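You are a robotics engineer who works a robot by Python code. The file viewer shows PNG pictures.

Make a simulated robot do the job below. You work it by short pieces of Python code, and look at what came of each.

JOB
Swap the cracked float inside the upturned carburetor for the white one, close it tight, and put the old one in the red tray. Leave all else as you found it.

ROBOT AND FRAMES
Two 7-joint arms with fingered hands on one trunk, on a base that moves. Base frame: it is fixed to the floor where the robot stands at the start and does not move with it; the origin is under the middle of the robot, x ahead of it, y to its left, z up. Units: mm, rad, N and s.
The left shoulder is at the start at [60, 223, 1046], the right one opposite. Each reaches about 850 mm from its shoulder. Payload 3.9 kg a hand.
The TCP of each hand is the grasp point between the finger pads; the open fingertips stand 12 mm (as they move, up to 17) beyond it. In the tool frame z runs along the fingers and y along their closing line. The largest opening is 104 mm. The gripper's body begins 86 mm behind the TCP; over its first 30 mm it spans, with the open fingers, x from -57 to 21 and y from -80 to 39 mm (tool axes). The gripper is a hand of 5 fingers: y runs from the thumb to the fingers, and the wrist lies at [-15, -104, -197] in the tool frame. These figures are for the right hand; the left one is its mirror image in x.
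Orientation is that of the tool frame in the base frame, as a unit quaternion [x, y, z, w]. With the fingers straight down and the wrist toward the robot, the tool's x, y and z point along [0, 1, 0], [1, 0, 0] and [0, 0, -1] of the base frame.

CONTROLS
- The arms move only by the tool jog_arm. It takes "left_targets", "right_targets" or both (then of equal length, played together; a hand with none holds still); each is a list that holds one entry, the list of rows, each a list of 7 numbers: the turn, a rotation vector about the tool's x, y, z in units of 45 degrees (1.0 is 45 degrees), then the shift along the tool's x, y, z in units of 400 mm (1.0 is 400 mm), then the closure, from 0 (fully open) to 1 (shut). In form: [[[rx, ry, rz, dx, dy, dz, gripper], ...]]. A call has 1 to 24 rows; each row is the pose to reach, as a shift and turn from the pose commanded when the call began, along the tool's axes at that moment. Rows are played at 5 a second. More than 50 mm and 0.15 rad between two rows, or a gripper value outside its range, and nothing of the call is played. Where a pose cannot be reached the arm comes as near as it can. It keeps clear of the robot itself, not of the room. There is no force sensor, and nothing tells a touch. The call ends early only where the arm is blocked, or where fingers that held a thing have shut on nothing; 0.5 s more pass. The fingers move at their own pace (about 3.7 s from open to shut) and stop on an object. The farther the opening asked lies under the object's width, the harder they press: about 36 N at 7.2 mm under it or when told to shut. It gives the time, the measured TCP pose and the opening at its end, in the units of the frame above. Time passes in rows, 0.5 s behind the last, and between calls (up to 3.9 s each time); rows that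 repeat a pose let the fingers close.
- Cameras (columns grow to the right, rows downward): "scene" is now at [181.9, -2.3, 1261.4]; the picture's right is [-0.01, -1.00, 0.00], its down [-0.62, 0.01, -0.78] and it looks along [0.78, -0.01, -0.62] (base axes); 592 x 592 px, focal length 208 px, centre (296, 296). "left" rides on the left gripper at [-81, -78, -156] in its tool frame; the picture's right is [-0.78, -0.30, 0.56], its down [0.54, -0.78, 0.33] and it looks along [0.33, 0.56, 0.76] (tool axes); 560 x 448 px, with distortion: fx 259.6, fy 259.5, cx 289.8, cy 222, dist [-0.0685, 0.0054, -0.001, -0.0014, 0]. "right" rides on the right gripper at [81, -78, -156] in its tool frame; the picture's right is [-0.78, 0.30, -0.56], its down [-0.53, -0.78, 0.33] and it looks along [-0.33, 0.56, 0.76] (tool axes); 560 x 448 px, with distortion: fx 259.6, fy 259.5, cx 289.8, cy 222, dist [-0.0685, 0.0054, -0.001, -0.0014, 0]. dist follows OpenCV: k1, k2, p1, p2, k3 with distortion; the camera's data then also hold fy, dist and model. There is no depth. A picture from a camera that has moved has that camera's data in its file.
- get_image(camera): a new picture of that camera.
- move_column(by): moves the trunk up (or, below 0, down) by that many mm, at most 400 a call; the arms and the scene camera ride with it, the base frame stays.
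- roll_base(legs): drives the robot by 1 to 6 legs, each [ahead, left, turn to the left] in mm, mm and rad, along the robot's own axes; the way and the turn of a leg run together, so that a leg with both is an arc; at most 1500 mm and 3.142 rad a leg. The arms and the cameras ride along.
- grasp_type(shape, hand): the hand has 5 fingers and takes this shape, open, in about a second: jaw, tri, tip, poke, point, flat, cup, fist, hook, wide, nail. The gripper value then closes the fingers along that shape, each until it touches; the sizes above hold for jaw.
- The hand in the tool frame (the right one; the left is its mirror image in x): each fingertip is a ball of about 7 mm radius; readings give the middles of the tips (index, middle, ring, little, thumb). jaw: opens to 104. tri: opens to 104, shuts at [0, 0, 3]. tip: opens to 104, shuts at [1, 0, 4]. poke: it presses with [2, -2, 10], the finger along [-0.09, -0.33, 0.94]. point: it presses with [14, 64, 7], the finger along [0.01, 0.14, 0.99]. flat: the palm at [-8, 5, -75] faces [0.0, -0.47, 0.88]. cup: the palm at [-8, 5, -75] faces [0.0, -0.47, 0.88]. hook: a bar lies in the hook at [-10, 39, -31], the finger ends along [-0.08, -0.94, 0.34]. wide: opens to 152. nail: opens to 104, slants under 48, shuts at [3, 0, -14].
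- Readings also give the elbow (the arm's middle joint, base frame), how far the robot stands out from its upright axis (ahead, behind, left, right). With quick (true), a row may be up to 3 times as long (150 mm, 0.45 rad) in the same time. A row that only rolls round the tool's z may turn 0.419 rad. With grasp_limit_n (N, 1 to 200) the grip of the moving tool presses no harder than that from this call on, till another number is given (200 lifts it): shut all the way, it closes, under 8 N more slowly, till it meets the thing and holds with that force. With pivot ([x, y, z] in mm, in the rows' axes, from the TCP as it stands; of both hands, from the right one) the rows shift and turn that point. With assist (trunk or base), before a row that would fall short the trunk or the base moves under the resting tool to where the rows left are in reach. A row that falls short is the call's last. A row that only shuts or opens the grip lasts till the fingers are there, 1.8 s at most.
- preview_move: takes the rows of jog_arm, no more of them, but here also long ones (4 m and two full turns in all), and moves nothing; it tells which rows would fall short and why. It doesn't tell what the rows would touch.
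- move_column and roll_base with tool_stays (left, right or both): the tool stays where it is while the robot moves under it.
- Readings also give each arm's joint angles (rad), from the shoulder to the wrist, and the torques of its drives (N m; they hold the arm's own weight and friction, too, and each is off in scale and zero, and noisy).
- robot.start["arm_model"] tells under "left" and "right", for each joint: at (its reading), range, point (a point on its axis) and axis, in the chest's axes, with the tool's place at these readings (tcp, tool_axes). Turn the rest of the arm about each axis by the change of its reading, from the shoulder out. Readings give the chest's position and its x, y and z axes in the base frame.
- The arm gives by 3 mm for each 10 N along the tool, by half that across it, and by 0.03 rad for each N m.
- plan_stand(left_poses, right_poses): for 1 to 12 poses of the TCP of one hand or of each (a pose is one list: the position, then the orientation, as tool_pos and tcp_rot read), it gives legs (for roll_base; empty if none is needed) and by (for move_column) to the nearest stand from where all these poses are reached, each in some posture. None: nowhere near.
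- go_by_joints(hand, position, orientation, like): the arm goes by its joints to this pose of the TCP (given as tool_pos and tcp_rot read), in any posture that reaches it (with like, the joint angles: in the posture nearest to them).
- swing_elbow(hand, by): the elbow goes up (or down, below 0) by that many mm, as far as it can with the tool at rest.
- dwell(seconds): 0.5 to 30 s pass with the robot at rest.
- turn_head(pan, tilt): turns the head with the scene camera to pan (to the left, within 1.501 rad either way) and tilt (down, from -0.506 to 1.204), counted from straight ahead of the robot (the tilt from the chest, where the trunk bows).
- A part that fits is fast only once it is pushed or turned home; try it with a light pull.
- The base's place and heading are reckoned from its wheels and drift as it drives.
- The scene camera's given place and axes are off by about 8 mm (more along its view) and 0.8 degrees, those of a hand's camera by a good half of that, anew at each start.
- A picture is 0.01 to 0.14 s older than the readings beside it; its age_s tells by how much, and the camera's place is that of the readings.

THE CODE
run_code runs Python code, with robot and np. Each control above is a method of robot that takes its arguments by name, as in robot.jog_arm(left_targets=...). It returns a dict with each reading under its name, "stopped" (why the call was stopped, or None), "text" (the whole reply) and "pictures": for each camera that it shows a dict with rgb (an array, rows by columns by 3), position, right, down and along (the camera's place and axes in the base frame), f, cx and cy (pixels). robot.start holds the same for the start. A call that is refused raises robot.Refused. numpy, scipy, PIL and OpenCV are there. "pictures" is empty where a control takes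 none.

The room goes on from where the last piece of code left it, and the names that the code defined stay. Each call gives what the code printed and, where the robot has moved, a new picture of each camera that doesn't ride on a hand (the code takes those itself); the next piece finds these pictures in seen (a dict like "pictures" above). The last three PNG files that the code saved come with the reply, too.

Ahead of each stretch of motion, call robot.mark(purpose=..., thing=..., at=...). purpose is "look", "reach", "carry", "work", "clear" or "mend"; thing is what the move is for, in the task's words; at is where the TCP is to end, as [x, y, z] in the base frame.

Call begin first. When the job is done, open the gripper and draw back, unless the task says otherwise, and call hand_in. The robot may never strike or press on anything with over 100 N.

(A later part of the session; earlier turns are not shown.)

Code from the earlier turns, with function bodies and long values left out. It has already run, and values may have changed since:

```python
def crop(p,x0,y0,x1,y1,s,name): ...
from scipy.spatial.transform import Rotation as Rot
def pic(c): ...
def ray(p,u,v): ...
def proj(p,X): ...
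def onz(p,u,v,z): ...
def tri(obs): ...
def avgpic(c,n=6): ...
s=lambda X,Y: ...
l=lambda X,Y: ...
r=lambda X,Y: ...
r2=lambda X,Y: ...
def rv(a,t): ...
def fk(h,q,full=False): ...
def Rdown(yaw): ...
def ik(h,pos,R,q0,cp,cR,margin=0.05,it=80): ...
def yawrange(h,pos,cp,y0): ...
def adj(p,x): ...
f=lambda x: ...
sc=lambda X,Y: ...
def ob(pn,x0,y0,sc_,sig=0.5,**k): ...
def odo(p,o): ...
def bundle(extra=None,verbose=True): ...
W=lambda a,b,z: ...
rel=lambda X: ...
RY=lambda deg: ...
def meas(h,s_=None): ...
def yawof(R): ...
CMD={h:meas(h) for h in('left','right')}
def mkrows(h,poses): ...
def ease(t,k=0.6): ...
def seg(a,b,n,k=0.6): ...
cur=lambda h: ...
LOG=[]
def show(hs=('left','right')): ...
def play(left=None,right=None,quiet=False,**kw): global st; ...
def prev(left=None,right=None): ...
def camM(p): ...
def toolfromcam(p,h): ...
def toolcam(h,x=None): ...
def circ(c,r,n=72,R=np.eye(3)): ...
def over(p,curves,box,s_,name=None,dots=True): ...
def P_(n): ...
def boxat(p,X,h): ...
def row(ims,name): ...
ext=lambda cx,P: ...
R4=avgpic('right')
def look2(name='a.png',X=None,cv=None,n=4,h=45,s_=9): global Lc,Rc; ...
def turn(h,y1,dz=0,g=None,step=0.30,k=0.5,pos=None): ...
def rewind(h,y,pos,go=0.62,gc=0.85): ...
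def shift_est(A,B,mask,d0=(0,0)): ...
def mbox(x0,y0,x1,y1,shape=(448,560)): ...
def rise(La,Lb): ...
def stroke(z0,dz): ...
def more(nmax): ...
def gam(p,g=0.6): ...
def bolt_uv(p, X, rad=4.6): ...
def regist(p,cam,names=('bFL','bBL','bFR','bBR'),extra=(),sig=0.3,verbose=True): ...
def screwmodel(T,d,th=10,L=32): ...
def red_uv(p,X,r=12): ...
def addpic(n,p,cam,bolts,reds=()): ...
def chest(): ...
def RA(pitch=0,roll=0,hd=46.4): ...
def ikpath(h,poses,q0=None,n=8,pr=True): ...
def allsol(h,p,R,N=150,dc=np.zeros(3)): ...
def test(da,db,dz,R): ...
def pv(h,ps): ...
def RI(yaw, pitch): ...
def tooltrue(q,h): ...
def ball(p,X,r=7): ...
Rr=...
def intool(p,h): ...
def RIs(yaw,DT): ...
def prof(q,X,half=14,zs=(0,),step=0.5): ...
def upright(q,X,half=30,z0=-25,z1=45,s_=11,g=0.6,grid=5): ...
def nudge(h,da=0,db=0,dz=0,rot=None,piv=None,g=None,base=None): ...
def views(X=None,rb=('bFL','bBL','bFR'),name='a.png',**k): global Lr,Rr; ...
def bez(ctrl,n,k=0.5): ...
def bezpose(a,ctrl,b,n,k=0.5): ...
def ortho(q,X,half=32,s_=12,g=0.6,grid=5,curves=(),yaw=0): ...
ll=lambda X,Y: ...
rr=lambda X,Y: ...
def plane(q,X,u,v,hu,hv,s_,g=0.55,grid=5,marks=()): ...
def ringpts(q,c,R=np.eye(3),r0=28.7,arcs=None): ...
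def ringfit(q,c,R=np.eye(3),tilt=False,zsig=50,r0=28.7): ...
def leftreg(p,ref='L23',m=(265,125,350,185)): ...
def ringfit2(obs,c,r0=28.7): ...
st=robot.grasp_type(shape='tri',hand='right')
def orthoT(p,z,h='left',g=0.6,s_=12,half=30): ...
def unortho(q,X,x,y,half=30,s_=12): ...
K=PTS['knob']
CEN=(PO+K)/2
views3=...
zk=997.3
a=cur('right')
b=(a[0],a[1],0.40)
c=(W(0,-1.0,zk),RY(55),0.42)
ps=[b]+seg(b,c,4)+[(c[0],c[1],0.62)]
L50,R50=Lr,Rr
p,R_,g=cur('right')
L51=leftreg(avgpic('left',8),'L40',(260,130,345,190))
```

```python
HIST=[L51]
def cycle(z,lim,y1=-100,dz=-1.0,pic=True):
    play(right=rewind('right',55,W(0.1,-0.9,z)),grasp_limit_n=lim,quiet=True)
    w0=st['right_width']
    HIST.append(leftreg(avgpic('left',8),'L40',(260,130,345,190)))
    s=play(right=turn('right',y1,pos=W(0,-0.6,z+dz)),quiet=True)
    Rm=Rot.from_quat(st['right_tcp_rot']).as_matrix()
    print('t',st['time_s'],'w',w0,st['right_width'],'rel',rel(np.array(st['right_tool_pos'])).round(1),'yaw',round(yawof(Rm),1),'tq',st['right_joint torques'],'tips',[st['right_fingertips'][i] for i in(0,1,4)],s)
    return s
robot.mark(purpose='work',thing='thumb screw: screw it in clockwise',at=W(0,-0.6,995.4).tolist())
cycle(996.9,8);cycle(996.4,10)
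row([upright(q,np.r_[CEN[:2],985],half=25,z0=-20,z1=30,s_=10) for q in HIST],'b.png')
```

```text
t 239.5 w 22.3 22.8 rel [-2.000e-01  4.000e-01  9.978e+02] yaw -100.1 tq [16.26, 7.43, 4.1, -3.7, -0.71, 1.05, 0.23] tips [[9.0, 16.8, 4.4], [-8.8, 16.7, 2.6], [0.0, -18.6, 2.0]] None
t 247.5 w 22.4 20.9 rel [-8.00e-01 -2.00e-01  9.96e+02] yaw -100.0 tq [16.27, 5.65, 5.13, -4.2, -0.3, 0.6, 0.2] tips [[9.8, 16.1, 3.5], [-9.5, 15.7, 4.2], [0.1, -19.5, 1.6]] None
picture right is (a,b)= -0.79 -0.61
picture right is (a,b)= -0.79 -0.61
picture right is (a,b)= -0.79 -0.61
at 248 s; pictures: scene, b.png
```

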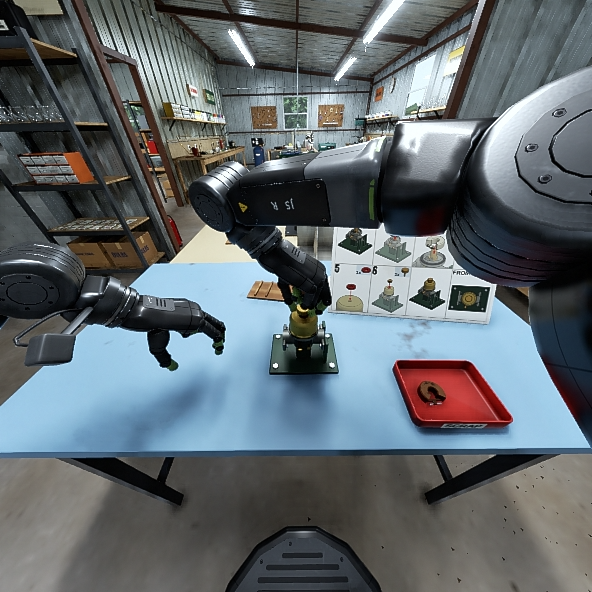

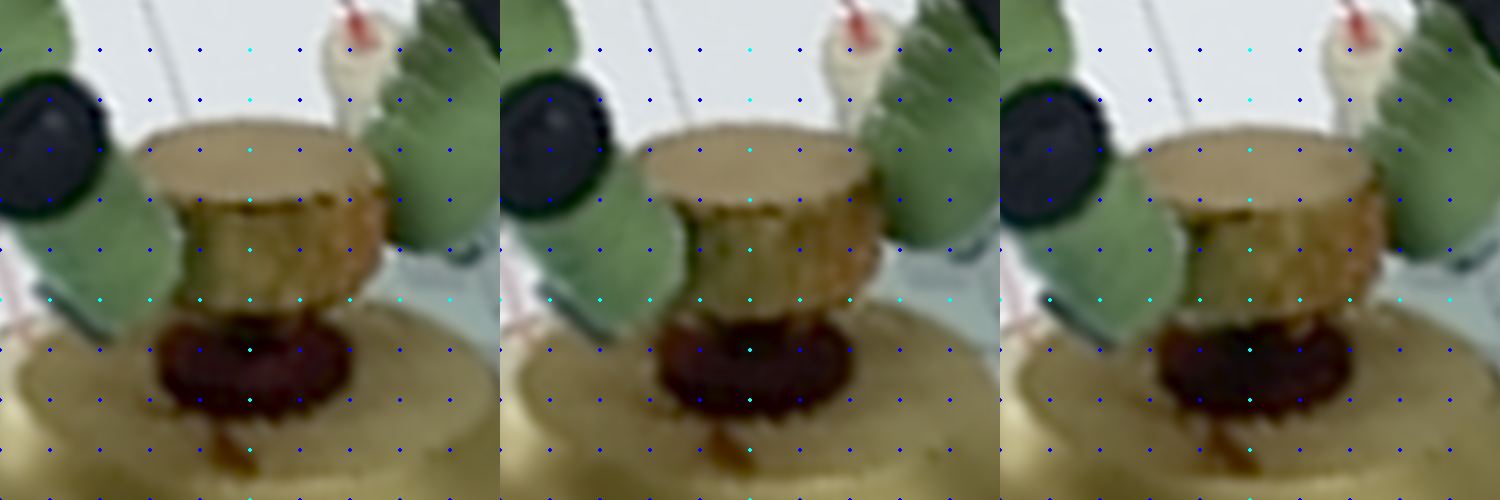

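```python
import io,contextlib
def ktop(q):
    with contextlib.redirect_stdout(io.StringIO()):
        im=np.asarray(upright(q,np.r_[CEN[:2],985],half=25,z0=-20,z1=30,s_=10)).astype(float)
    cols=[c for c in range(215,290) if abs(c-250)>5]
    pr=im[:,cols,2].mean(1);hi=pr[70:90].mean()
    i=90+np.argmax(pr[90:]<hi-70);lo=pr[i+12:i+30].mean();m=(hi+lo)/2
    i=90+np.argmax(pr[90:]<m);y=i-1+(pr[i-1]-m)/(pr[i-1]-pr[i])
    pg=im[:,[c for c in range(256,296)],1].mean(1);lo=pg[385:398].mean();hi=pg[430:445].mean();m=(lo+hi)/2
    j=395+np.argmax(pg[395:]>m);yw=j-1+(m-pg[j-1])/(pg[j]-pg[j-1])
    return round(y/10,2),round(yw/10,2),round((yw-y)/10,2)
print([ktop(q) for q in HIST])
robot.mark(purpose='work',thing='thumb screw: screw it in clockwise',at=W(0,-0.6,993.3).tolist())
for i in range(5):
    if cycle(996.0-0.43*i,15):break
print([ktop(q) for q in HIST])
row([upright(q,np.r_[CEN[:2],985],half=25,z0=-20,z1=30,s_=10) for q in (HIST[0],HIST[4],HIST[-1])],'b.png')
```

```text
[(np.float64(11.9), np.float64(41.99), np.float64(30.09)), (np.float64(12.27), np.float64(41.94), np.float64(29.67)), (np.float64(12.64), np.float64(41.9), np.float64(29.27))]
t 254.9 w 21.4 20.8 rel [-2.00e-01  6.00e-01  9.96e+02] yaw -100.4 tq [15.96, 5.7, 5.29, -4.05, -0.09, 0.63, 0.1] tips [[7.7, 16.6, 3.5], [-8.5, 15.9, 2.8], [-0.1, -18.2, 2.1]] None
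t 262.6 w 22.4 18.3 rel [-1.100e+00  1.000e-01  9.952e+02] yaw -100.1 tq [16.53, 7.55, 4.43, -4.12, -0.47, 0.79, 0.16] tips [[8.6, 15.6, 3.7], [-8.6, 15.8, 3.9], [-0.7, -18.2, 3.6]] None
t 270.2 w 22.9 22.1 rel [-1.000e+00  7.000e-01  9.952e+02] yaw -99.8 tq [16.33, 6.71, 3.89, -4.24, -0.59, 0.88, 0.27] tips [[8.6, 16.4, 3.0], [-9.7, 16.9, 2.8], [0.2, -17.2, 2.3]] None
t 277.8 w 22.8 21.6 rel [-2.600e+00  6.000e-01  9.953e+02] yaw -100.0 tq [15.39, 5.98, 4.03, -3.36, 0.05, 0.78, 0.12] tips [[8.6, 16.8, 2.4], [-9.7, 16.9, 2.8], [0.0, -17.6, 1.9]] None
t 285.5 w 22.4 22.3 rel [-4.000e-01  1.200e+00  9.944e+02] yaw -100.0 tq [15.99, 6.03, 4.02, -3.81, -0.49, 0.76, 0.1] tips [[8.7, 17.0, 2.7], [-9.7, 16.9, 2.8], [0.7, -16.8, 2.1]] None
[(np.float64(11.9), np.float64(41.99), np.float64(30.09)), (np.float64(12.27), np.float64(41.94), np.float64(29.67)), (np.float64(12.64), np.float64(41.9), np.float64(29.27)), (np.float64(13.07), np.float64(41.97), np.float64(28.89)), (np.float64(13.51), np.float64(42.02), np.float64(28.51)), (np.float64(13.86), np.float64(41.98), np.float64(28.13)), (np.float64(14.28), np.float64(41.89), np.float64(27.62)), (np.float64(14.66), np.float64(41.96), np.float64(27.3))]
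picture right is (a,b)= -0.79 -0.61
picture right is (a,b)= -0.79 -0.61
picture right is (a,b)= -0.79 -0.61
at 285 s; pictures: scene, b.png
```

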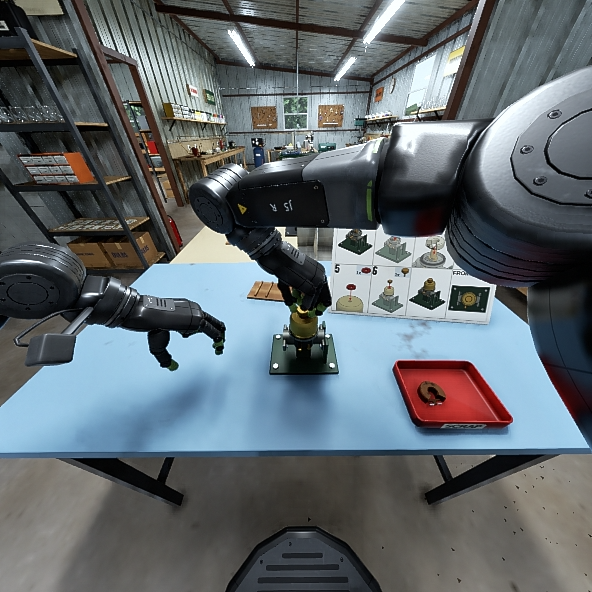

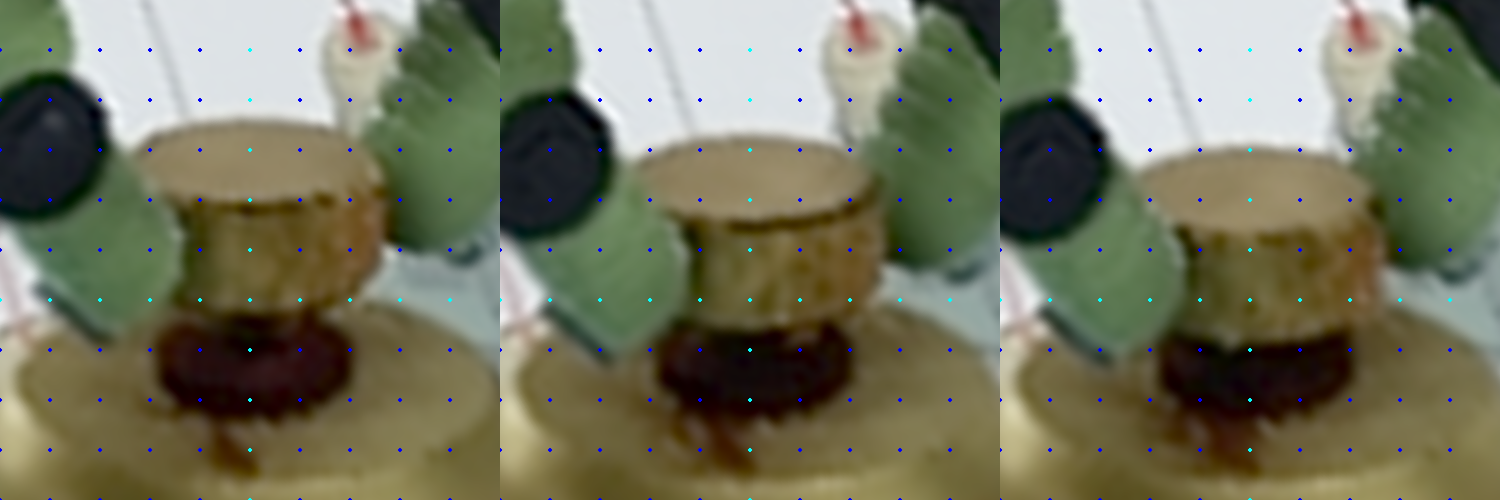

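```python
robot.mark(purpose='work',thing='thumb screw: screw it in clockwise',at=W(0,-0.6,992.8).tolist())
cycle(993.8,15)
robot.mark(purpose='work',thing='thumb screw: turn it tight',at=W(0,-0.6,992.8).tolist())
play(right=rewind('right',55,W(0.1,-0.9,993.3)),grasp_limit_n=200)
HIST.append(leftreg(avgpic('left',8),'L40',(260,130,345,190)))
print([tuple(map(float,ktop(q))) for q in HIST])
RT=[avgpic('right',8)]
from PIL import Image
Image.fromarray(np.asarray(HIST[-1]['rgb']).astype('uint8')).resize((1400,1120),Image.LANCZOS).save('a.png')
Image.fromarray(np.asarray(RT[-1]['rgb']).astype('uint8')).resize((1400,1120),Image.LANCZOS).save('b.png')
```

```text
t 293.1 w 23.4 22.2 rel [ -1.    1.3 994. ] yaw -100.2 tq [16.0, 6.89, 4.14, -3.72, -0.46, 0.62, 0.21] tips [[8.7, 17.0, 2.7], [-9.3, 15.7, 2.3], [0.1, -17.3, 2.0]] None
right t 297.7 rel [ -1.7  -2.7 991.8] yaw 54.8 meas-cmd [-1.8 -1.8 -1.5] [-0.003  0.006 -0.003] w 18.7 stopped None
   q [2.119, 0.574, -1.599, 1.796, -1.41, 1.052, -2.817] tq [16.32, -0.44, 10.84, -3.78, -0.55, -1.27, 0.1]
   tips [[8.7, 17.0, 2.7], [-14.6, 10.8, 0.4], [-24.9, -7.1, -61.2], [-35.6, -7.7, -66.0], [0.1, -14.9, 2.1]]
[(11.9, 41.99, 30.09), (12.27, 41.94, 29.67), (12.64, 41.9, 29.27), (13.07, 41.97, 28.89), (13.51, 42.02, 28.51), (13.86, 41.98, 28.13), (14.28, 41.89, 27.62), (14.66, 41.96, 27.3), (15.09, 42.05, 26.95), (15.61, 42.09, 26.48)]
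at 298 s; pictures: scene, a.png, b.png
```

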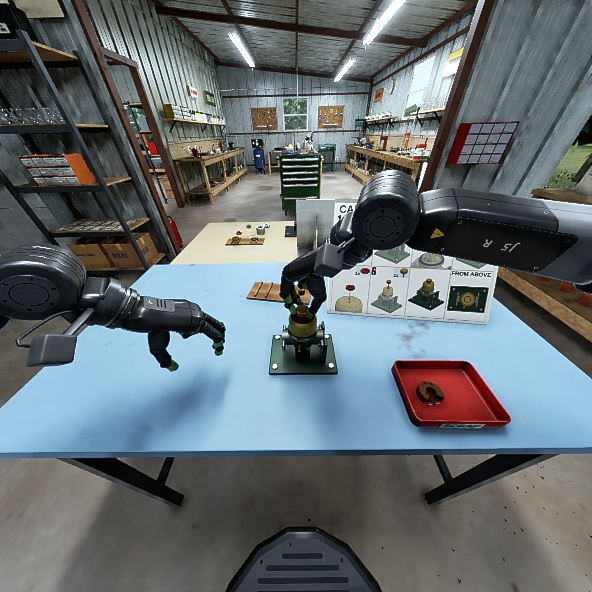

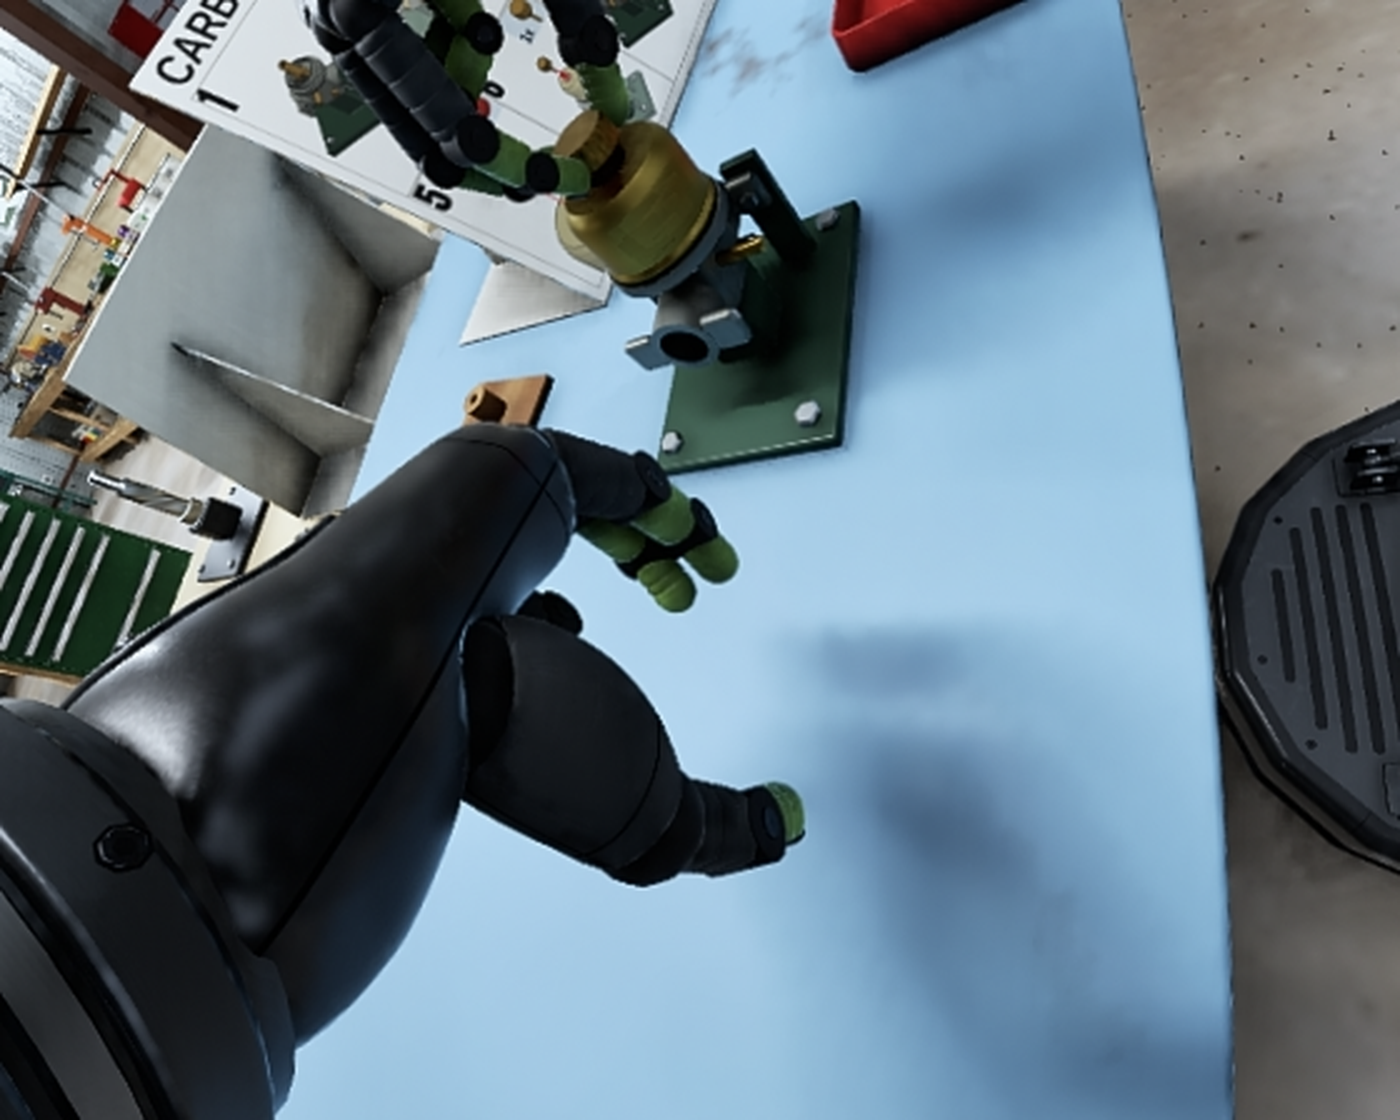

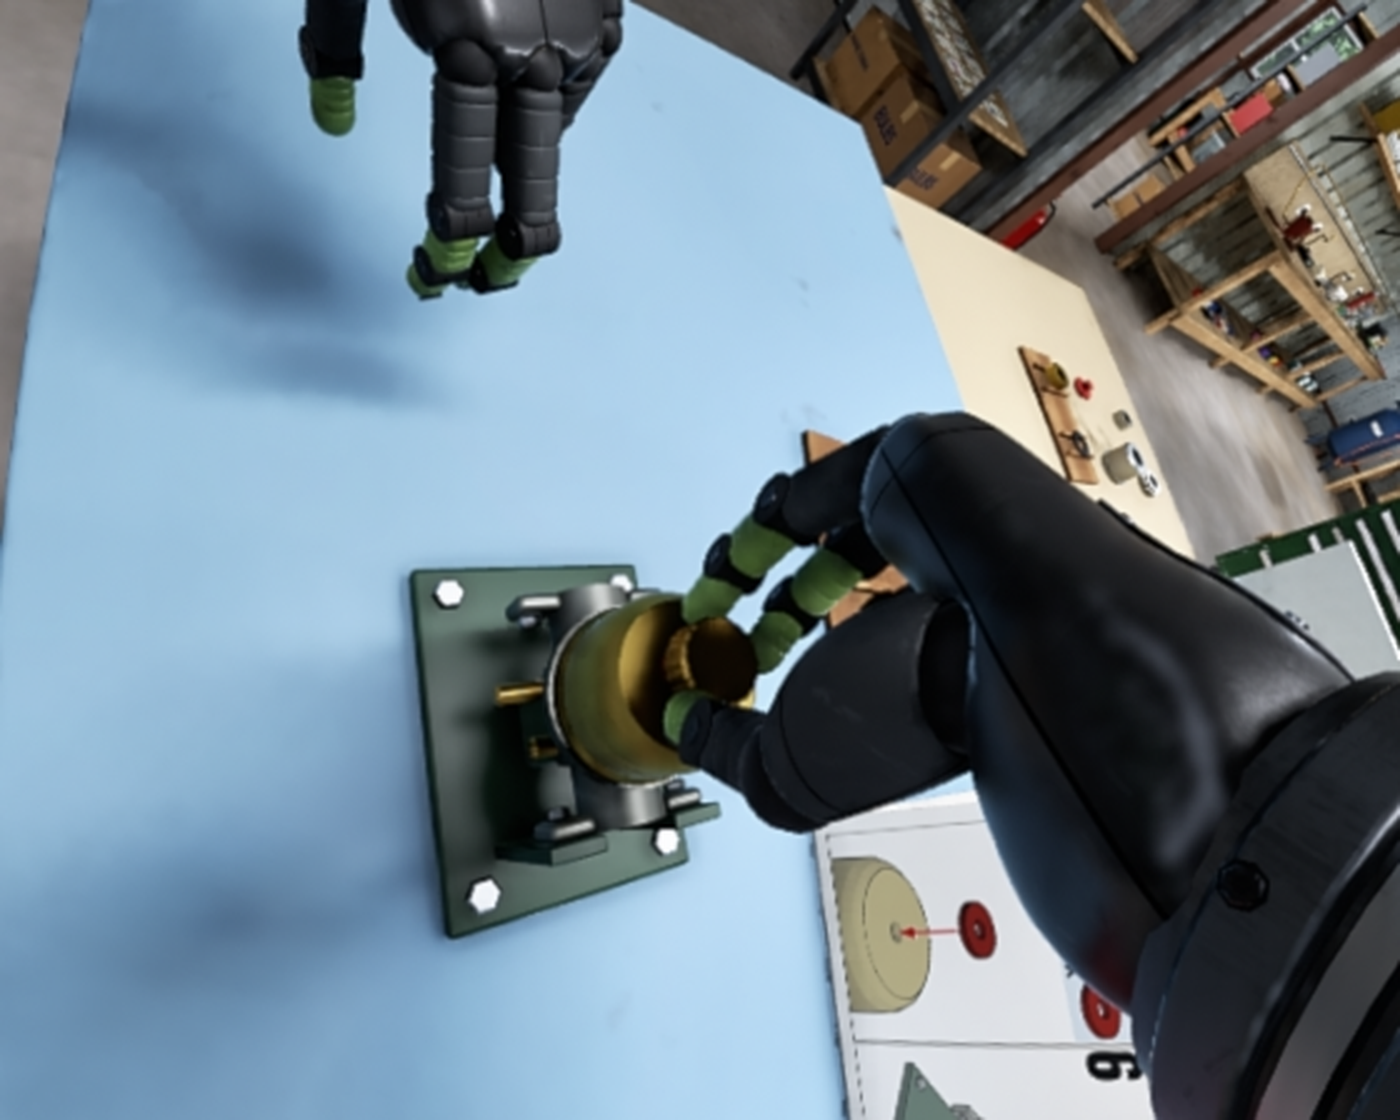

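```python
def rep():
    Rm=Rot.from_quat(st['right_tcp_rot']).as_matrix()
    print('t',st['time_s'],'w',st['right_width'],'rel',rel(np.array(st['right_tool_pos'])).round(1).tolist(),'yaw',round(yawof(Rm),2),'cmd',round(yawof(CMD['right'][1]),2),'tq',st['right_joint torques'],'tips',[st['right_fingertips'][i] for i in(0,1,4)])
    return yawof(Rm)-yawof(CMD['right'][1])
LT=[HIST[-1]]
for y in (0,-50,-100):
    s=play(right=turn('right',y,step=0.22,pos=W(0,-0.7,993.1)),quiet=True)
    lag=rep();RT.append(avgpic('right',8));LT.append(leftreg(avgpic('left',8),'L40',(260,130,345,190)))
    if s or lag>0.6:break
ims=[Image.fromarray(np.asarray(q['rgb']).astype('uint8')).crop((245,225,325,305)).resize((400,400),Image.LANCZOS) for q in RT]
row(ims,'a.png')
row([upright(q,np.r_[CEN[:2],985],half=20,z0=-20,z1=30,s_=10) for q in LT],'b.png')
```

```text
t 299.4 w 19.0 rel [-0.2, -0.8, 993.9] yaw 0.02 cmd 0.0 tq [16.09, -0.16, 9.12, -4.25, -0.8, -0.42, 0.23] tips [[8.9, 16.6, 4.4], [-9.3, 15.0, 2.2], [-2.0, -17.0, 1.3]]
t 301.0 w 18.9 rel [-0.7, -0.7, 992.0] yaw -49.57 cmd -50.0 tq [16.05, 4.53, 6.93, -4.92, -1.54, 0.07, 0.49] tips [[9.6, 16.7, 3.8], [-9.3, 15.0, 2.2], [-2.0, -17.0, 1.3]]
t 302.6 w 18.8 rel [0.1, 1.3, 992.0] yaw -99.67 cmd -100.0 tq [17.1, 6.96, 4.49, -4.97, -0.79, 0.76, 0.47] tips [[9.1, 17.5, 3.3], [-9.3, 15.0, 2.2], [-2.0, -17.0, 1.3]]
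picture right is (a,b)= -0.79 -0.61
picture right is (a,b)= -0.79 -0.61
picture right is (a,b)= -0.79 -0.61
picture right is (a,b)= -0.79 -0.61
at 303 s; pictures: scene, a.png, b.png
```

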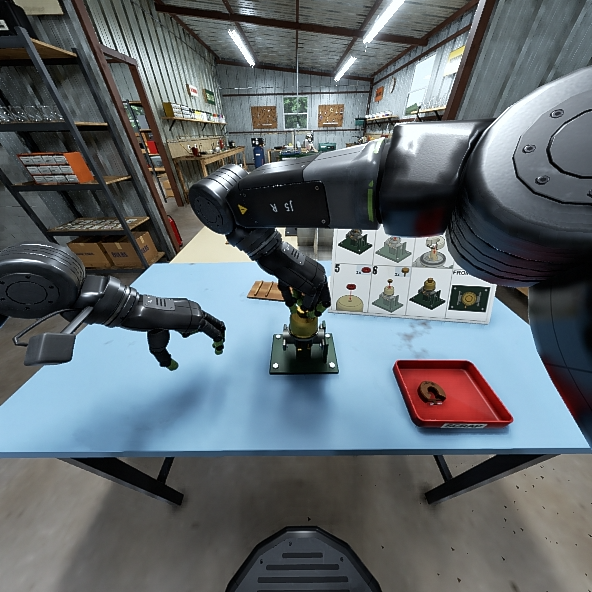

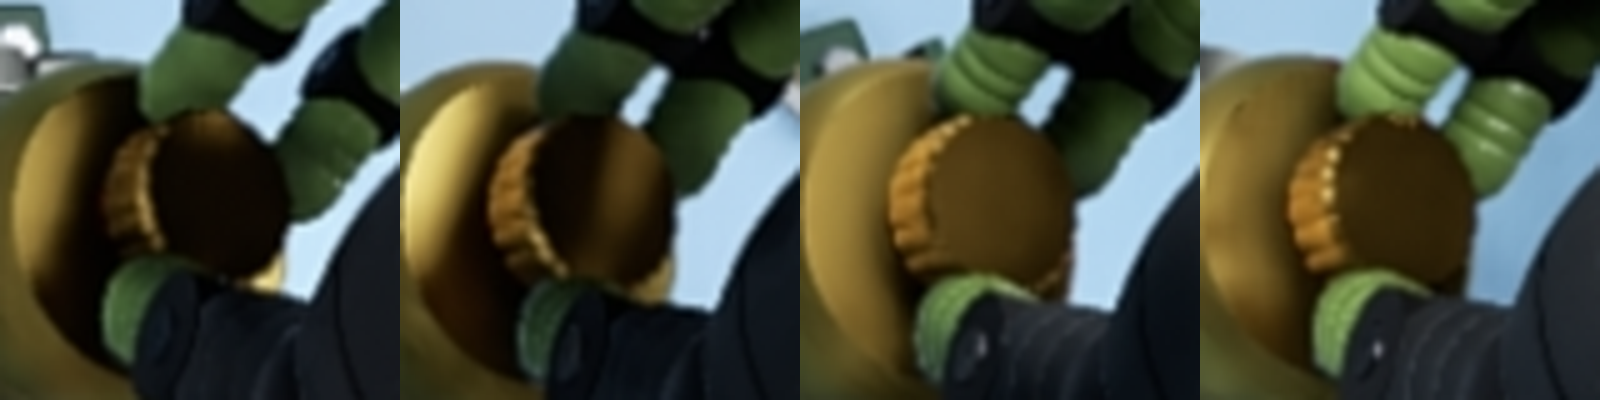

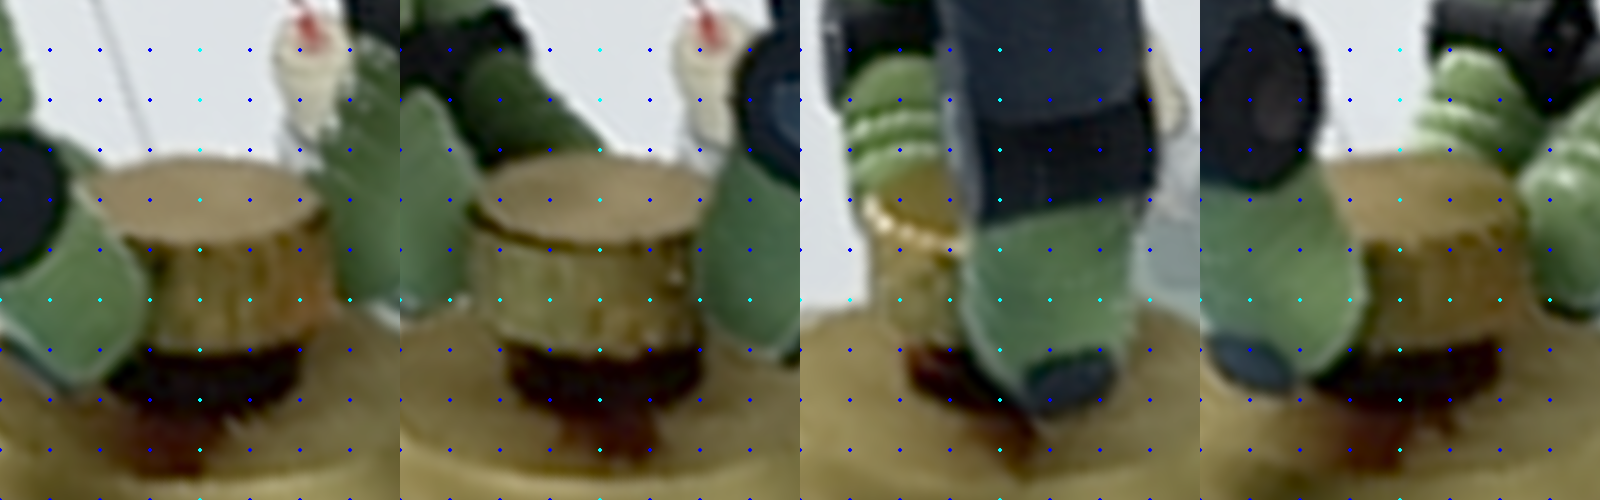

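```python
for i,l in enumerate(LOG[:45]):
    Rm=Rot.from_quat(l['right_tcp_rot']).as_matrix()
    print(i,l['time_s'],l['right_width'],rel(np.array(l['right_tool_pos'])).round(1).tolist(),round(yawof(Rm),2),l['right_joint torques'][3:])
Rn=regist(avgpic('right',16),'right',('bBL','bBR'))
try: R4r=regist(R4,'right',('bBL','bBR'))
except Exception as e: print(e);R4r=R4
for q in (R4r,Rn):print(rel(tooltrue(q,'right')[0]).round(1).tolist())
row([upright(q,np.r_[CEN[:2],985],half=30,z0=-40,z1=35,s_=12) for q in(R4r,Rn)],'a.png')
```

```text
0 7.8 64.9 [-3.4, -98.0, 1085.3] -39.88 [-3.52, -0.67, 0.2, 0.07]
1 10.7 47.5 [0.0, -1.5, 1028.5] -100.24 [-4.41, -0.34, 0.54, 0.04]
2 13.1 19.0 [-0.9, 2.4, 993.1] -99.9 [-3.8, -0.43, 1.19, 0.21]
3 16.0 19.7 [-1.7, -1.1, 994.2] 54.96 [-4.21, -0.67, -1.16, 0.05]
4 20.7 18.3 [-0.3, 1.3, 993.9] -100.01 [-4.4, -0.23, 0.5, 0.12]
5 23.7 17.9 [1.0, 0.5, 994.0] 55.07 [-3.19, -0.23, -1.29, 0.14]
6 28.6 16.7 [-0.7, -0.1, 992.7] -100.01 [-4.65, -0.49, 0.4, 0.13]
7 31.6 19.2 [-0.1, -0.3, 994.5] 54.84 [-3.88, -0.46, -1.01, 0.03]
8 36.7 17.6 [1.5, 0.2, 994.0] -99.79 [-3.94, 0.11, 1.12, -0.03]
9 39.6 18.8 [-0.8, 0.8, 995.8] 55.07 [-3.67, -0.33, -1.18, 0.2]
10 44.6 17.7 [-2.3, 1.2, 995.4] -99.9 [-4.36, -0.8, 0.39, 0.19]
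11 47.5 18.7 [-0.4, -1.8, 996.8] 55.18 [-2.95, 0.09, -1.43, 0.18]
12 52.3 18.7 [-2.5, 0.8, 993.8] -99.78 [-4.34, -0.7, 0.64, 0.23]
13 55.2 19.6 [-1.4, -1.2, 997.3] 55.3 [-3.12, 0.11, -1.38, 0.22]
14 59.8 19.6 [0.3, 0.6, 994.5] -99.79 [-4.02, -0.17, 1.01, 0.06]
15 62.7 19.9 [-0.1, -0.7, 995.0] 54.96 [-3.55, -0.12, -1.47, 0.22]
16 67.2 16.9 [-2.8, 1.3, 995.0] -99.78 [-4.59, -0.77, 0.98, 0.2]
17 70.2 17.4 [0.0, -1.5, 996.7] 54.96 [-2.62, 0.3, -1.45, 0.25]
18 76.1 20.3 [0.1, 0.4, 995.7] -100.01 [-3.96, -0.36, 0.94, 0.12]
19 79.1 17.7 [-0.3, -1.4, 997.7] 55.07 [-4.28, -0.72, -0.54, -0.04]
20 84.0 18.6 [-0.6, 1.0, 995.3] -100.01 [-3.98, -0.49, 0.65, 0.18]
21 87.0 19.3 [-0.7, -0.3, 1000.0] 55.07 [-2.51, -0.11, -0.64, 0.19]
22 88.8 13.3 [-1.5, -0.3, 1027.1] 54.84 [-3.3, -0.03, -0.43, 0.06]
23 95.2 45.1 [-22.8, -14.8, 1015.7] -43.94 [-2.21, -0.9, 0.38, 0.0]
24 96.9 37.5 [-20.0, -9.8, 993.4] -43.94 [-1.89, -0.81, 0.57, -0.03]
25 98.7 22.0 [-19.3, -8.6, 992.7] -43.94 [-1.78, -0.94, 0.6, 0.03]
26 99.9 22.0 [-19.2, -9.4, 998.6] -43.94 [-1.89, -0.94, 0.51, -0.01]
27 104.9 21.5 [-2.4, 1.0, 1015.3] 49.83 [-3.81, -0.79, -0.24, 0.05]
28 106.4 21.5 [-0.9, 2.4, 1007.8] 49.92 [-3.91, -0.77, -0.26, 0.16]
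29 108.2 21.6 [-2.2, 1.2, 1003.0] 49.92 [-4.13, -0.69, -0.24, 0.16]
30 109.3 22.3 [-2.8, 0.5, 995.0] 49.92 [-4.28, -1.14, -0.21, 0.07]
31 113.9 78.7 [-0.3, -0.6, 967.5] 44.59 [-3.05, -0.2, -0.4, 0.05]
32 115.5 51.1 [-0.6, 1.7, 967.4] 44.59 [-3.28, -0.25, -0.45, 0.11]
33 117.1 50.7 [0.1, 2.1, 983.9] 44.59 [-3.36, -0.16, -0.42, 0.15]
34 120.6 50.0 [8.3, -94.2, 1021.8] 44.59 [-3.36, -0.04, -0.58, 0.16]
35 126.7 50.0 [-5.3, -433.9, 967.8] -5.23 [-1.31, -0.35, -0.51, 0.14]
36 129.5 50.8 [-5.3, -434.2, 967.7] -5.23 [-1.41, -0.27, -0.52, 0.15]
37 130.7 51.0 [-5.3, -434.0, 967.8] -5.23 [-1.39, -0.25, -0.57, 0.12]
38 135.2 50.6 [-5.4, -434.0, 967.9] -5.23 [-1.4, -0.28, -0.53, 0.06]
39 141.0 50.5 [-5.3, -433.7, 967.9] -5.23 [-1.75, -0.24, -0.51, 0.09]
40 143.9 50.5 [14.4, -322.8, 875.6] 4.57 [-1.59, -0.4, -0.45, 0.19]
41 148.2 75.2 [-17.6, -441.5, 885.7] -5.06 [-0.84, -0.21, -0.5, 0.02]
42 149.7 67.6 [-15.6, -443.1, 861.6] -5.07 [-1.2, -0.19, -0.24, 0.13]
43 150.9 55.5 [-15.2, -442.9, 861.8] -5.06 [-1.22, 0.05, 0.08, -0.04]
44 152.6 44.9 [-14.3, -442.9, 865.4] -5.06 [-0.89, -0.17, -0.45, 0.13]
right before [[1.3, 0.4], [0.9, 0.3]] after [ 0.1  0.  -0.  -0. ] [-0.0002  0.0014 -0.0014] [0.6 0.2 0.1]
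right before [[0.4, 0.7], [0.1, 0.6]] after [ 0.1  0.  -0.   0. ] [-0.0008  0.0002 -0.001 ] [0.1 0.3 0.1]
[0.4, -0.2, 993.0]
[-1.3, 0.1, 992.5]
picture right is (a,b)= -0.56 0.83
picture right is (a,b)= -0.57 0.82
at 303 s; pictures: a.png
```

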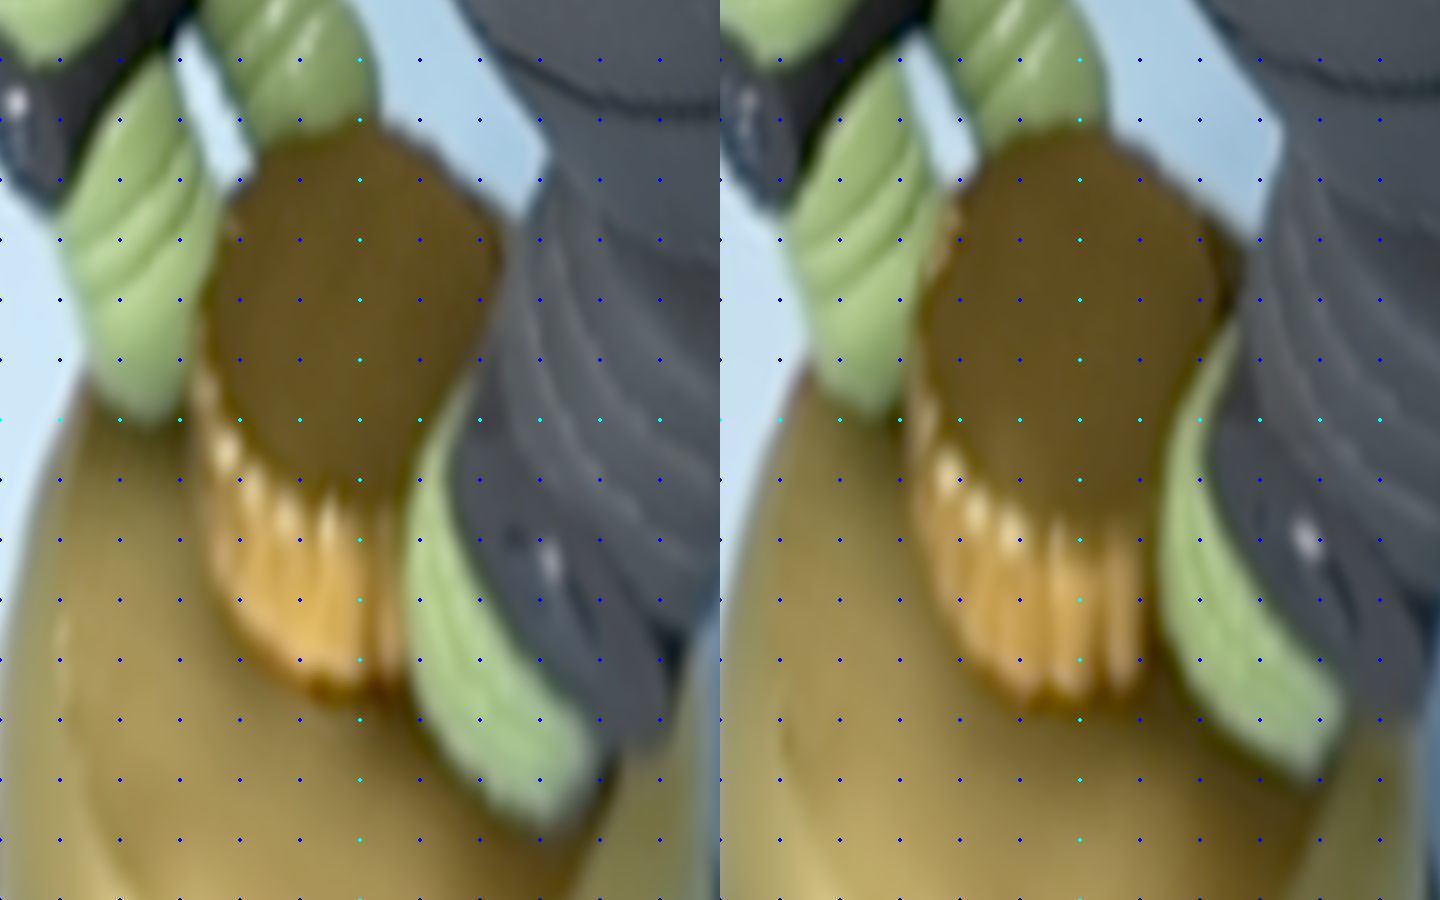

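```python
LA=avgpic('left',16);RA=avgpic('right',16)
ps=turn('right',-107,step=0.08)
print(pv('right',ps))
play(right=ps,quiet=True);rep()
LB=avgpic('left',16);RB=avgpic('right',16)
from scipy.ndimage import map_coordinates,gaussian_filter1d
def knurl(q,a0,a1,z0=985.5,z1=992.5,r=12.8):
    an=np.radians(np.arange(a0,a1,0.25));zs=np.linspace(z1,z0,60)
    X=np.array([[K[0]+r*np.cos(a),K[1]+r*np.sin(a),z] for z in zs for a in an]);uv=proj(q,X)
    im=np.asarray(q['rgb']).astype(float)
    return np.stack([map_coordinates(im[...,c],[uv[:,1],uv[:,0]],order=3) for c in range(3)],-1).reshape(len(zs),len(an),3)
RAr=regist(RA,'right',('bBL','bBR'));RBr=regist(RB,'right',('bBL','bBR'))
d=RAr['position']-K;ac=np.degrees(np.arctan2(d[1],d[0]))
S=[knurl(q,ac-75,ac+35,983,996) for q in(R4r,RAr,RBr)]
Image.fromarray(np.clip(np.vstack(S),0,255).astype('uint8')).resize((1320,720),Image.BICUBIC).save('a.png')
LAr=leftreg(LA,'L40',(260,130,345,190));LBr=dict(LAr);LBr['rgb']=LB['rgb']
d=LAr['position']-K;al=np.degrees(np.arctan2(d[1],d[0]))
S=[knurl(q,al-60,al+80,983,996) for q in(LAr,LBr)]
Image.fromarray(np.clip(np.vstack(S)*1.8,0,255).astype('uint8')).resize((1320,480),Image.BICUBIC).save('b.png')
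row([Image.fromarray(np.asarray(q['rgb']).astype('uint8')).crop((255,235,315,295)).resize((660,660),Image.LANCZOS) for q in(RA,RB)],'c.png')
```

```text
every row is in reach
t 303.5 w 19.4 rel [-0.0, 1.5, 991.8] yaw -106.56 cmd -107.0 tq [17.08, 7.32, 3.43, -5.1, -0.83, 0.77, 0.52] tips [[9.4, 17.6, 3.2], [-9.3, 15.0, 2.2], [-1.3, -17.4, 2.3]]
right before [[1.3, 0.4], [0.9, 0.3]] after [ 0.1  0.  -0.  -0. ] [-0.0002  0.0014 -0.0014] [0.6 0.2 0.1]
right before [[0.8, -0.5], [-0.4, -0.3]] after [ 0.3 -0.  -0.4  0. ] [ 0.0018 -0.0006 -0.0031] [ 0.  -0.1  0.4]
at 303 s; pictures: scene, a.png, b.png, c.png
```

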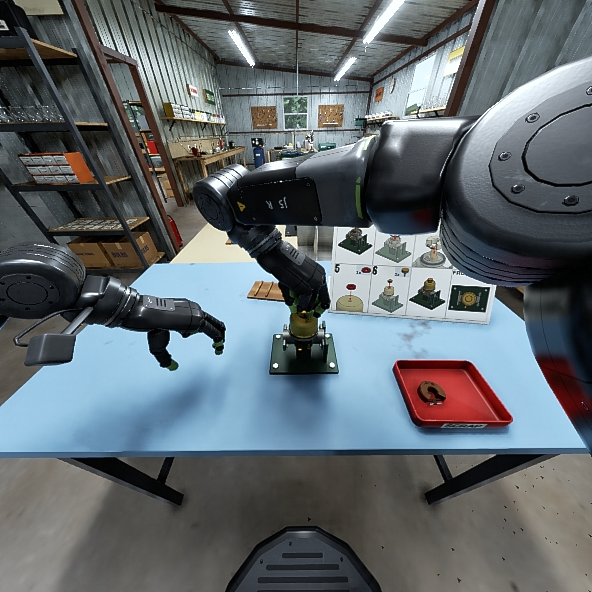

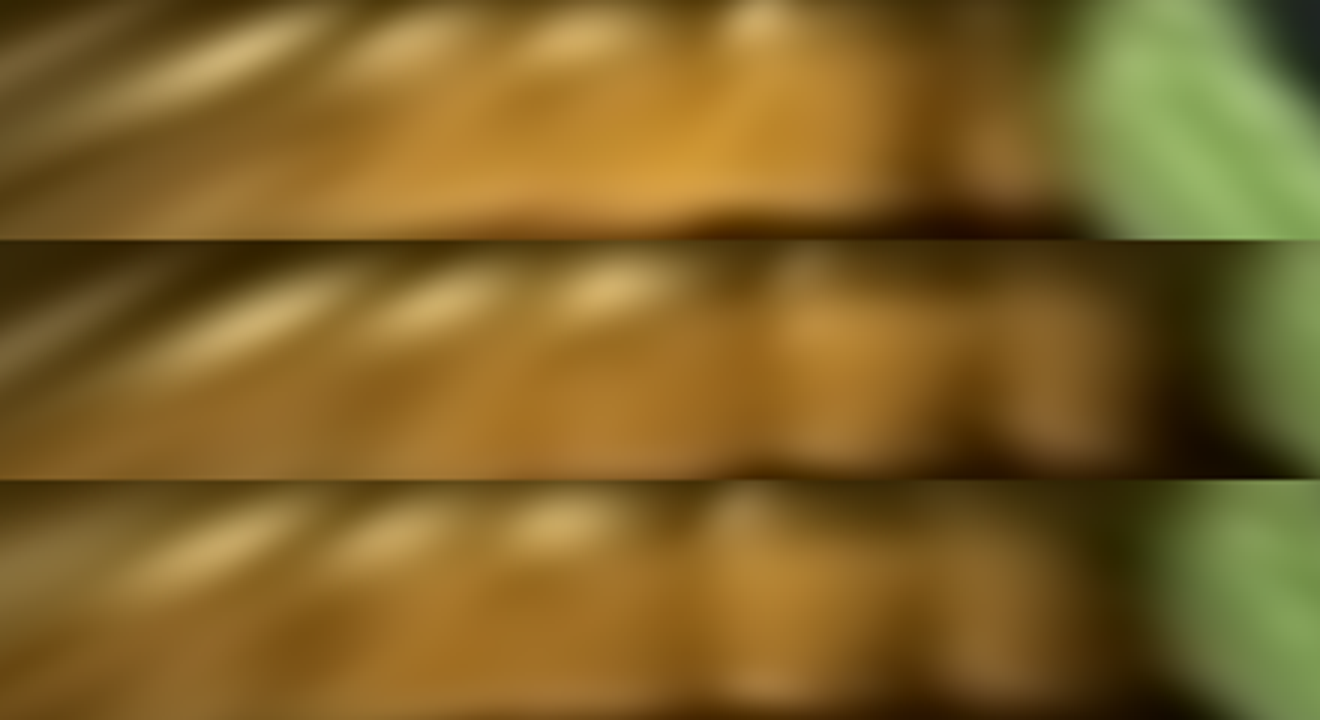

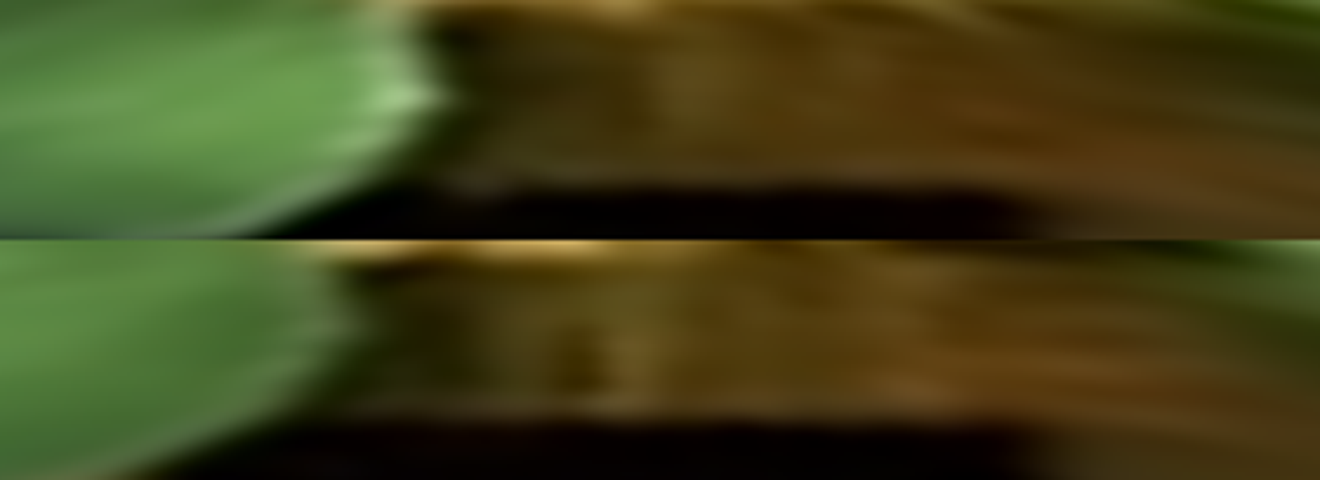

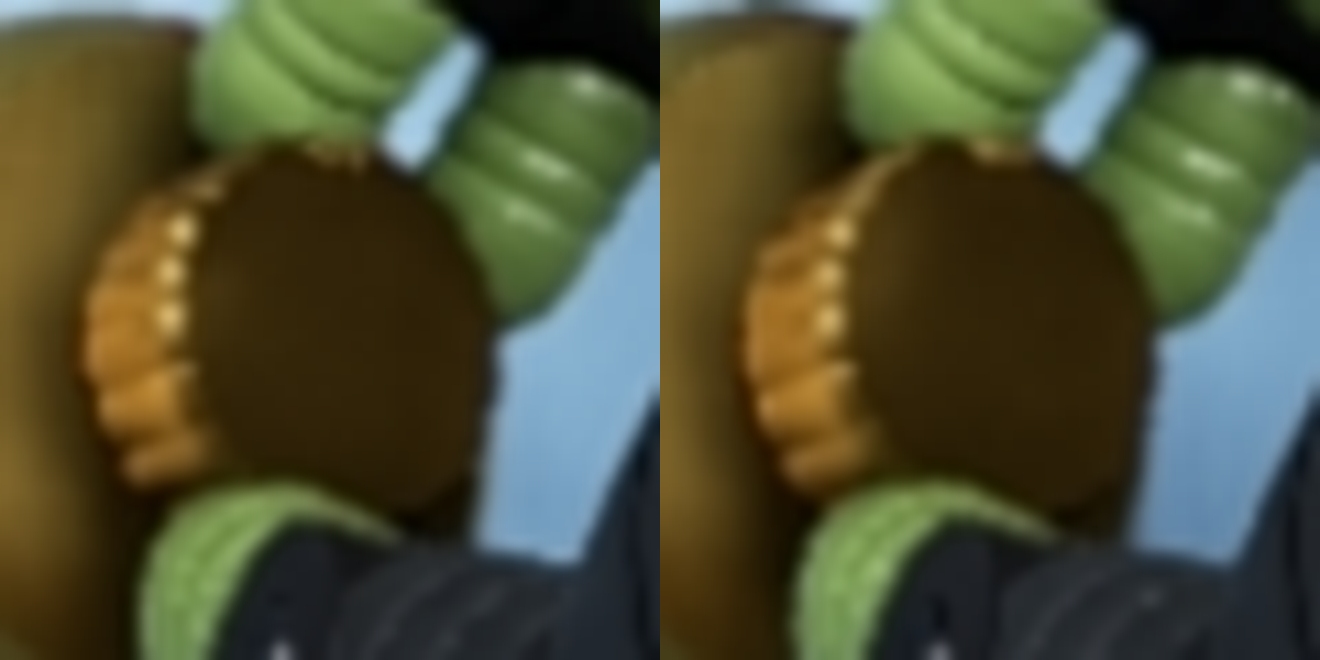

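```python
robot.mark(purpose='work',thing='thumb screw: turn it tight',at=W(0,-0.7,992.8).tolist())
play(right=rewind('right',55,W(0.2,-0.5,993.0)),grasp_limit_n=200,quiet=True);rep()
HIST.append(leftreg(avgpic('left',8),'L40',(260,130,345,190)))
print([tuple(map(float,ktop(q))) for q in HIST])
RT=[avgpic('right',8)]
row([gam(upright(q,np.r_[CEN[:2],970],half=40,z0=-50,z1=35,s_=6)) if False else upright(q,np.r_[CEN[:2],970],half=40,z0=-50,z1=35,s_=6) for q in (HIST[-3],HIST[-2],HIST[-1])],'b.png')
r1=robot.get_image(camera='left');r2=robot.get_image(camera='left');print([k for k in r1.keys()]);print(r1.get('right_joint torques'),r2.get('right_joint torques'))
```

```text
t 308.2 w 19.9 rel [-1.0, -2.1, 991.9] yaw 54.96 cmd 55.0 tq [16.27, -2.11, 10.02, -2.84, 0.03, -1.02, 0.14] tips [[8.7, 16.6, 2.9], [-7.7, 15.3, 2.2], [0.6, -16.8, 2.0]]
[(11.9, 41.99, 30.09), (12.27, 41.94, 29.67), (12.64, 41.9, 29.27), (13.07, 41.97, 28.89), (13.51, 42.02, 28.51), (13.86, 41.98, 28.13), (14.28, 41.89, 27.62), (14.66, 41.96, 27.3), (15.09, 42.05, 26.95), (15.61, 42.09, 26.48), (15.91, 41.98, 26.07)]
picture right is (a,b)= -0.79 -0.61
picture right is (a,b)= -0.79 -0.61
picture right is (a,b)= -0.79 -0.61
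['stopped', 'text', 'taken', 'pictures']
None None
at 308 s; pictures: scene, b.png
```

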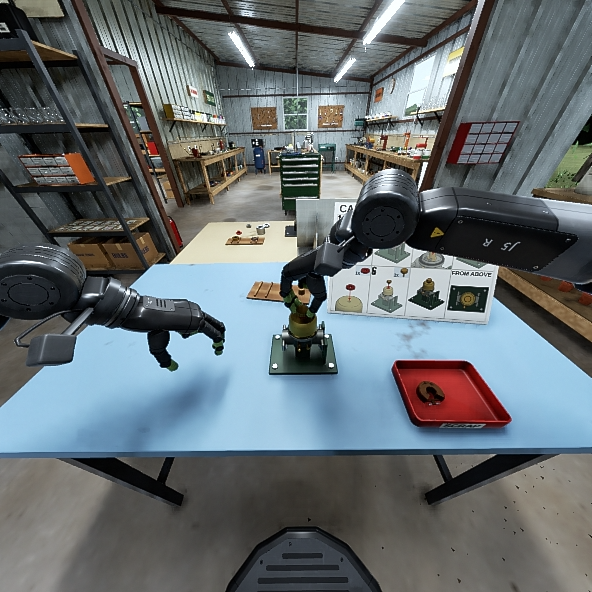

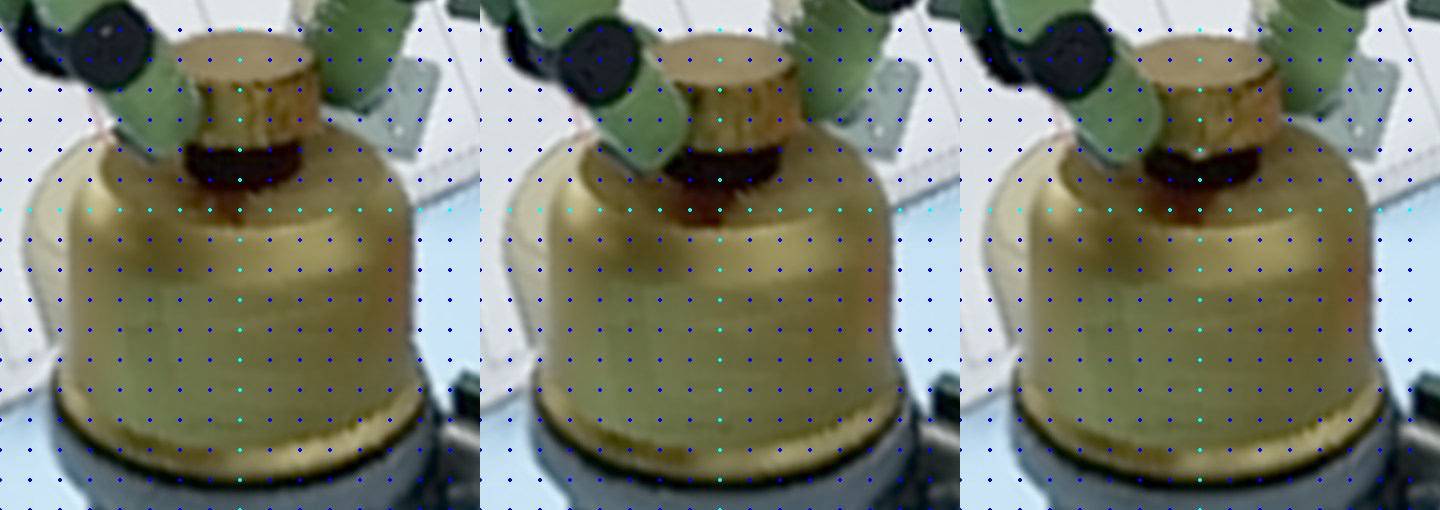

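```python
LT=[HIST[-1]]
for y in (18,):
    s=play(right=turn('right',y,step=0.2,pos=W(0.2,-0.5,992.9)),quiet=True)
    lag=rep();RT.append(avgpic('right',8));LT.append(leftreg(avgpic('left',8),'L40',(260,130,345,190)))
row([Image.fromarray(np.asarray(q['rgb']).astype('uint8')).crop((255,235,315,295)).resize((660,660),Image.LANCZOS) for q in RT],'c.png')
row([upright(q,np.r_[CEN[:2],985],half=20,z0=-20,z1=30,s_=12) for q in LT],'b.png')
```

```text
t 309.8 w 19.3 rel [-2.2, -1.1, 993.2] yaw 18.32 cmd 18.0 tq [16.31, 1.44, 9.15, -4.48, -1.31, -0.13, 0.36] tips [[8.4, 15.6, 3.2], [-8.5, 16.7, 2.5], [-5.9, -15.8, 1.8]]
picture right is (a,b)= -0.79 -0.61
picture right is (a,b)= -0.79 -0.61
at 310 s; pictures: scene, c.png, b.png
```

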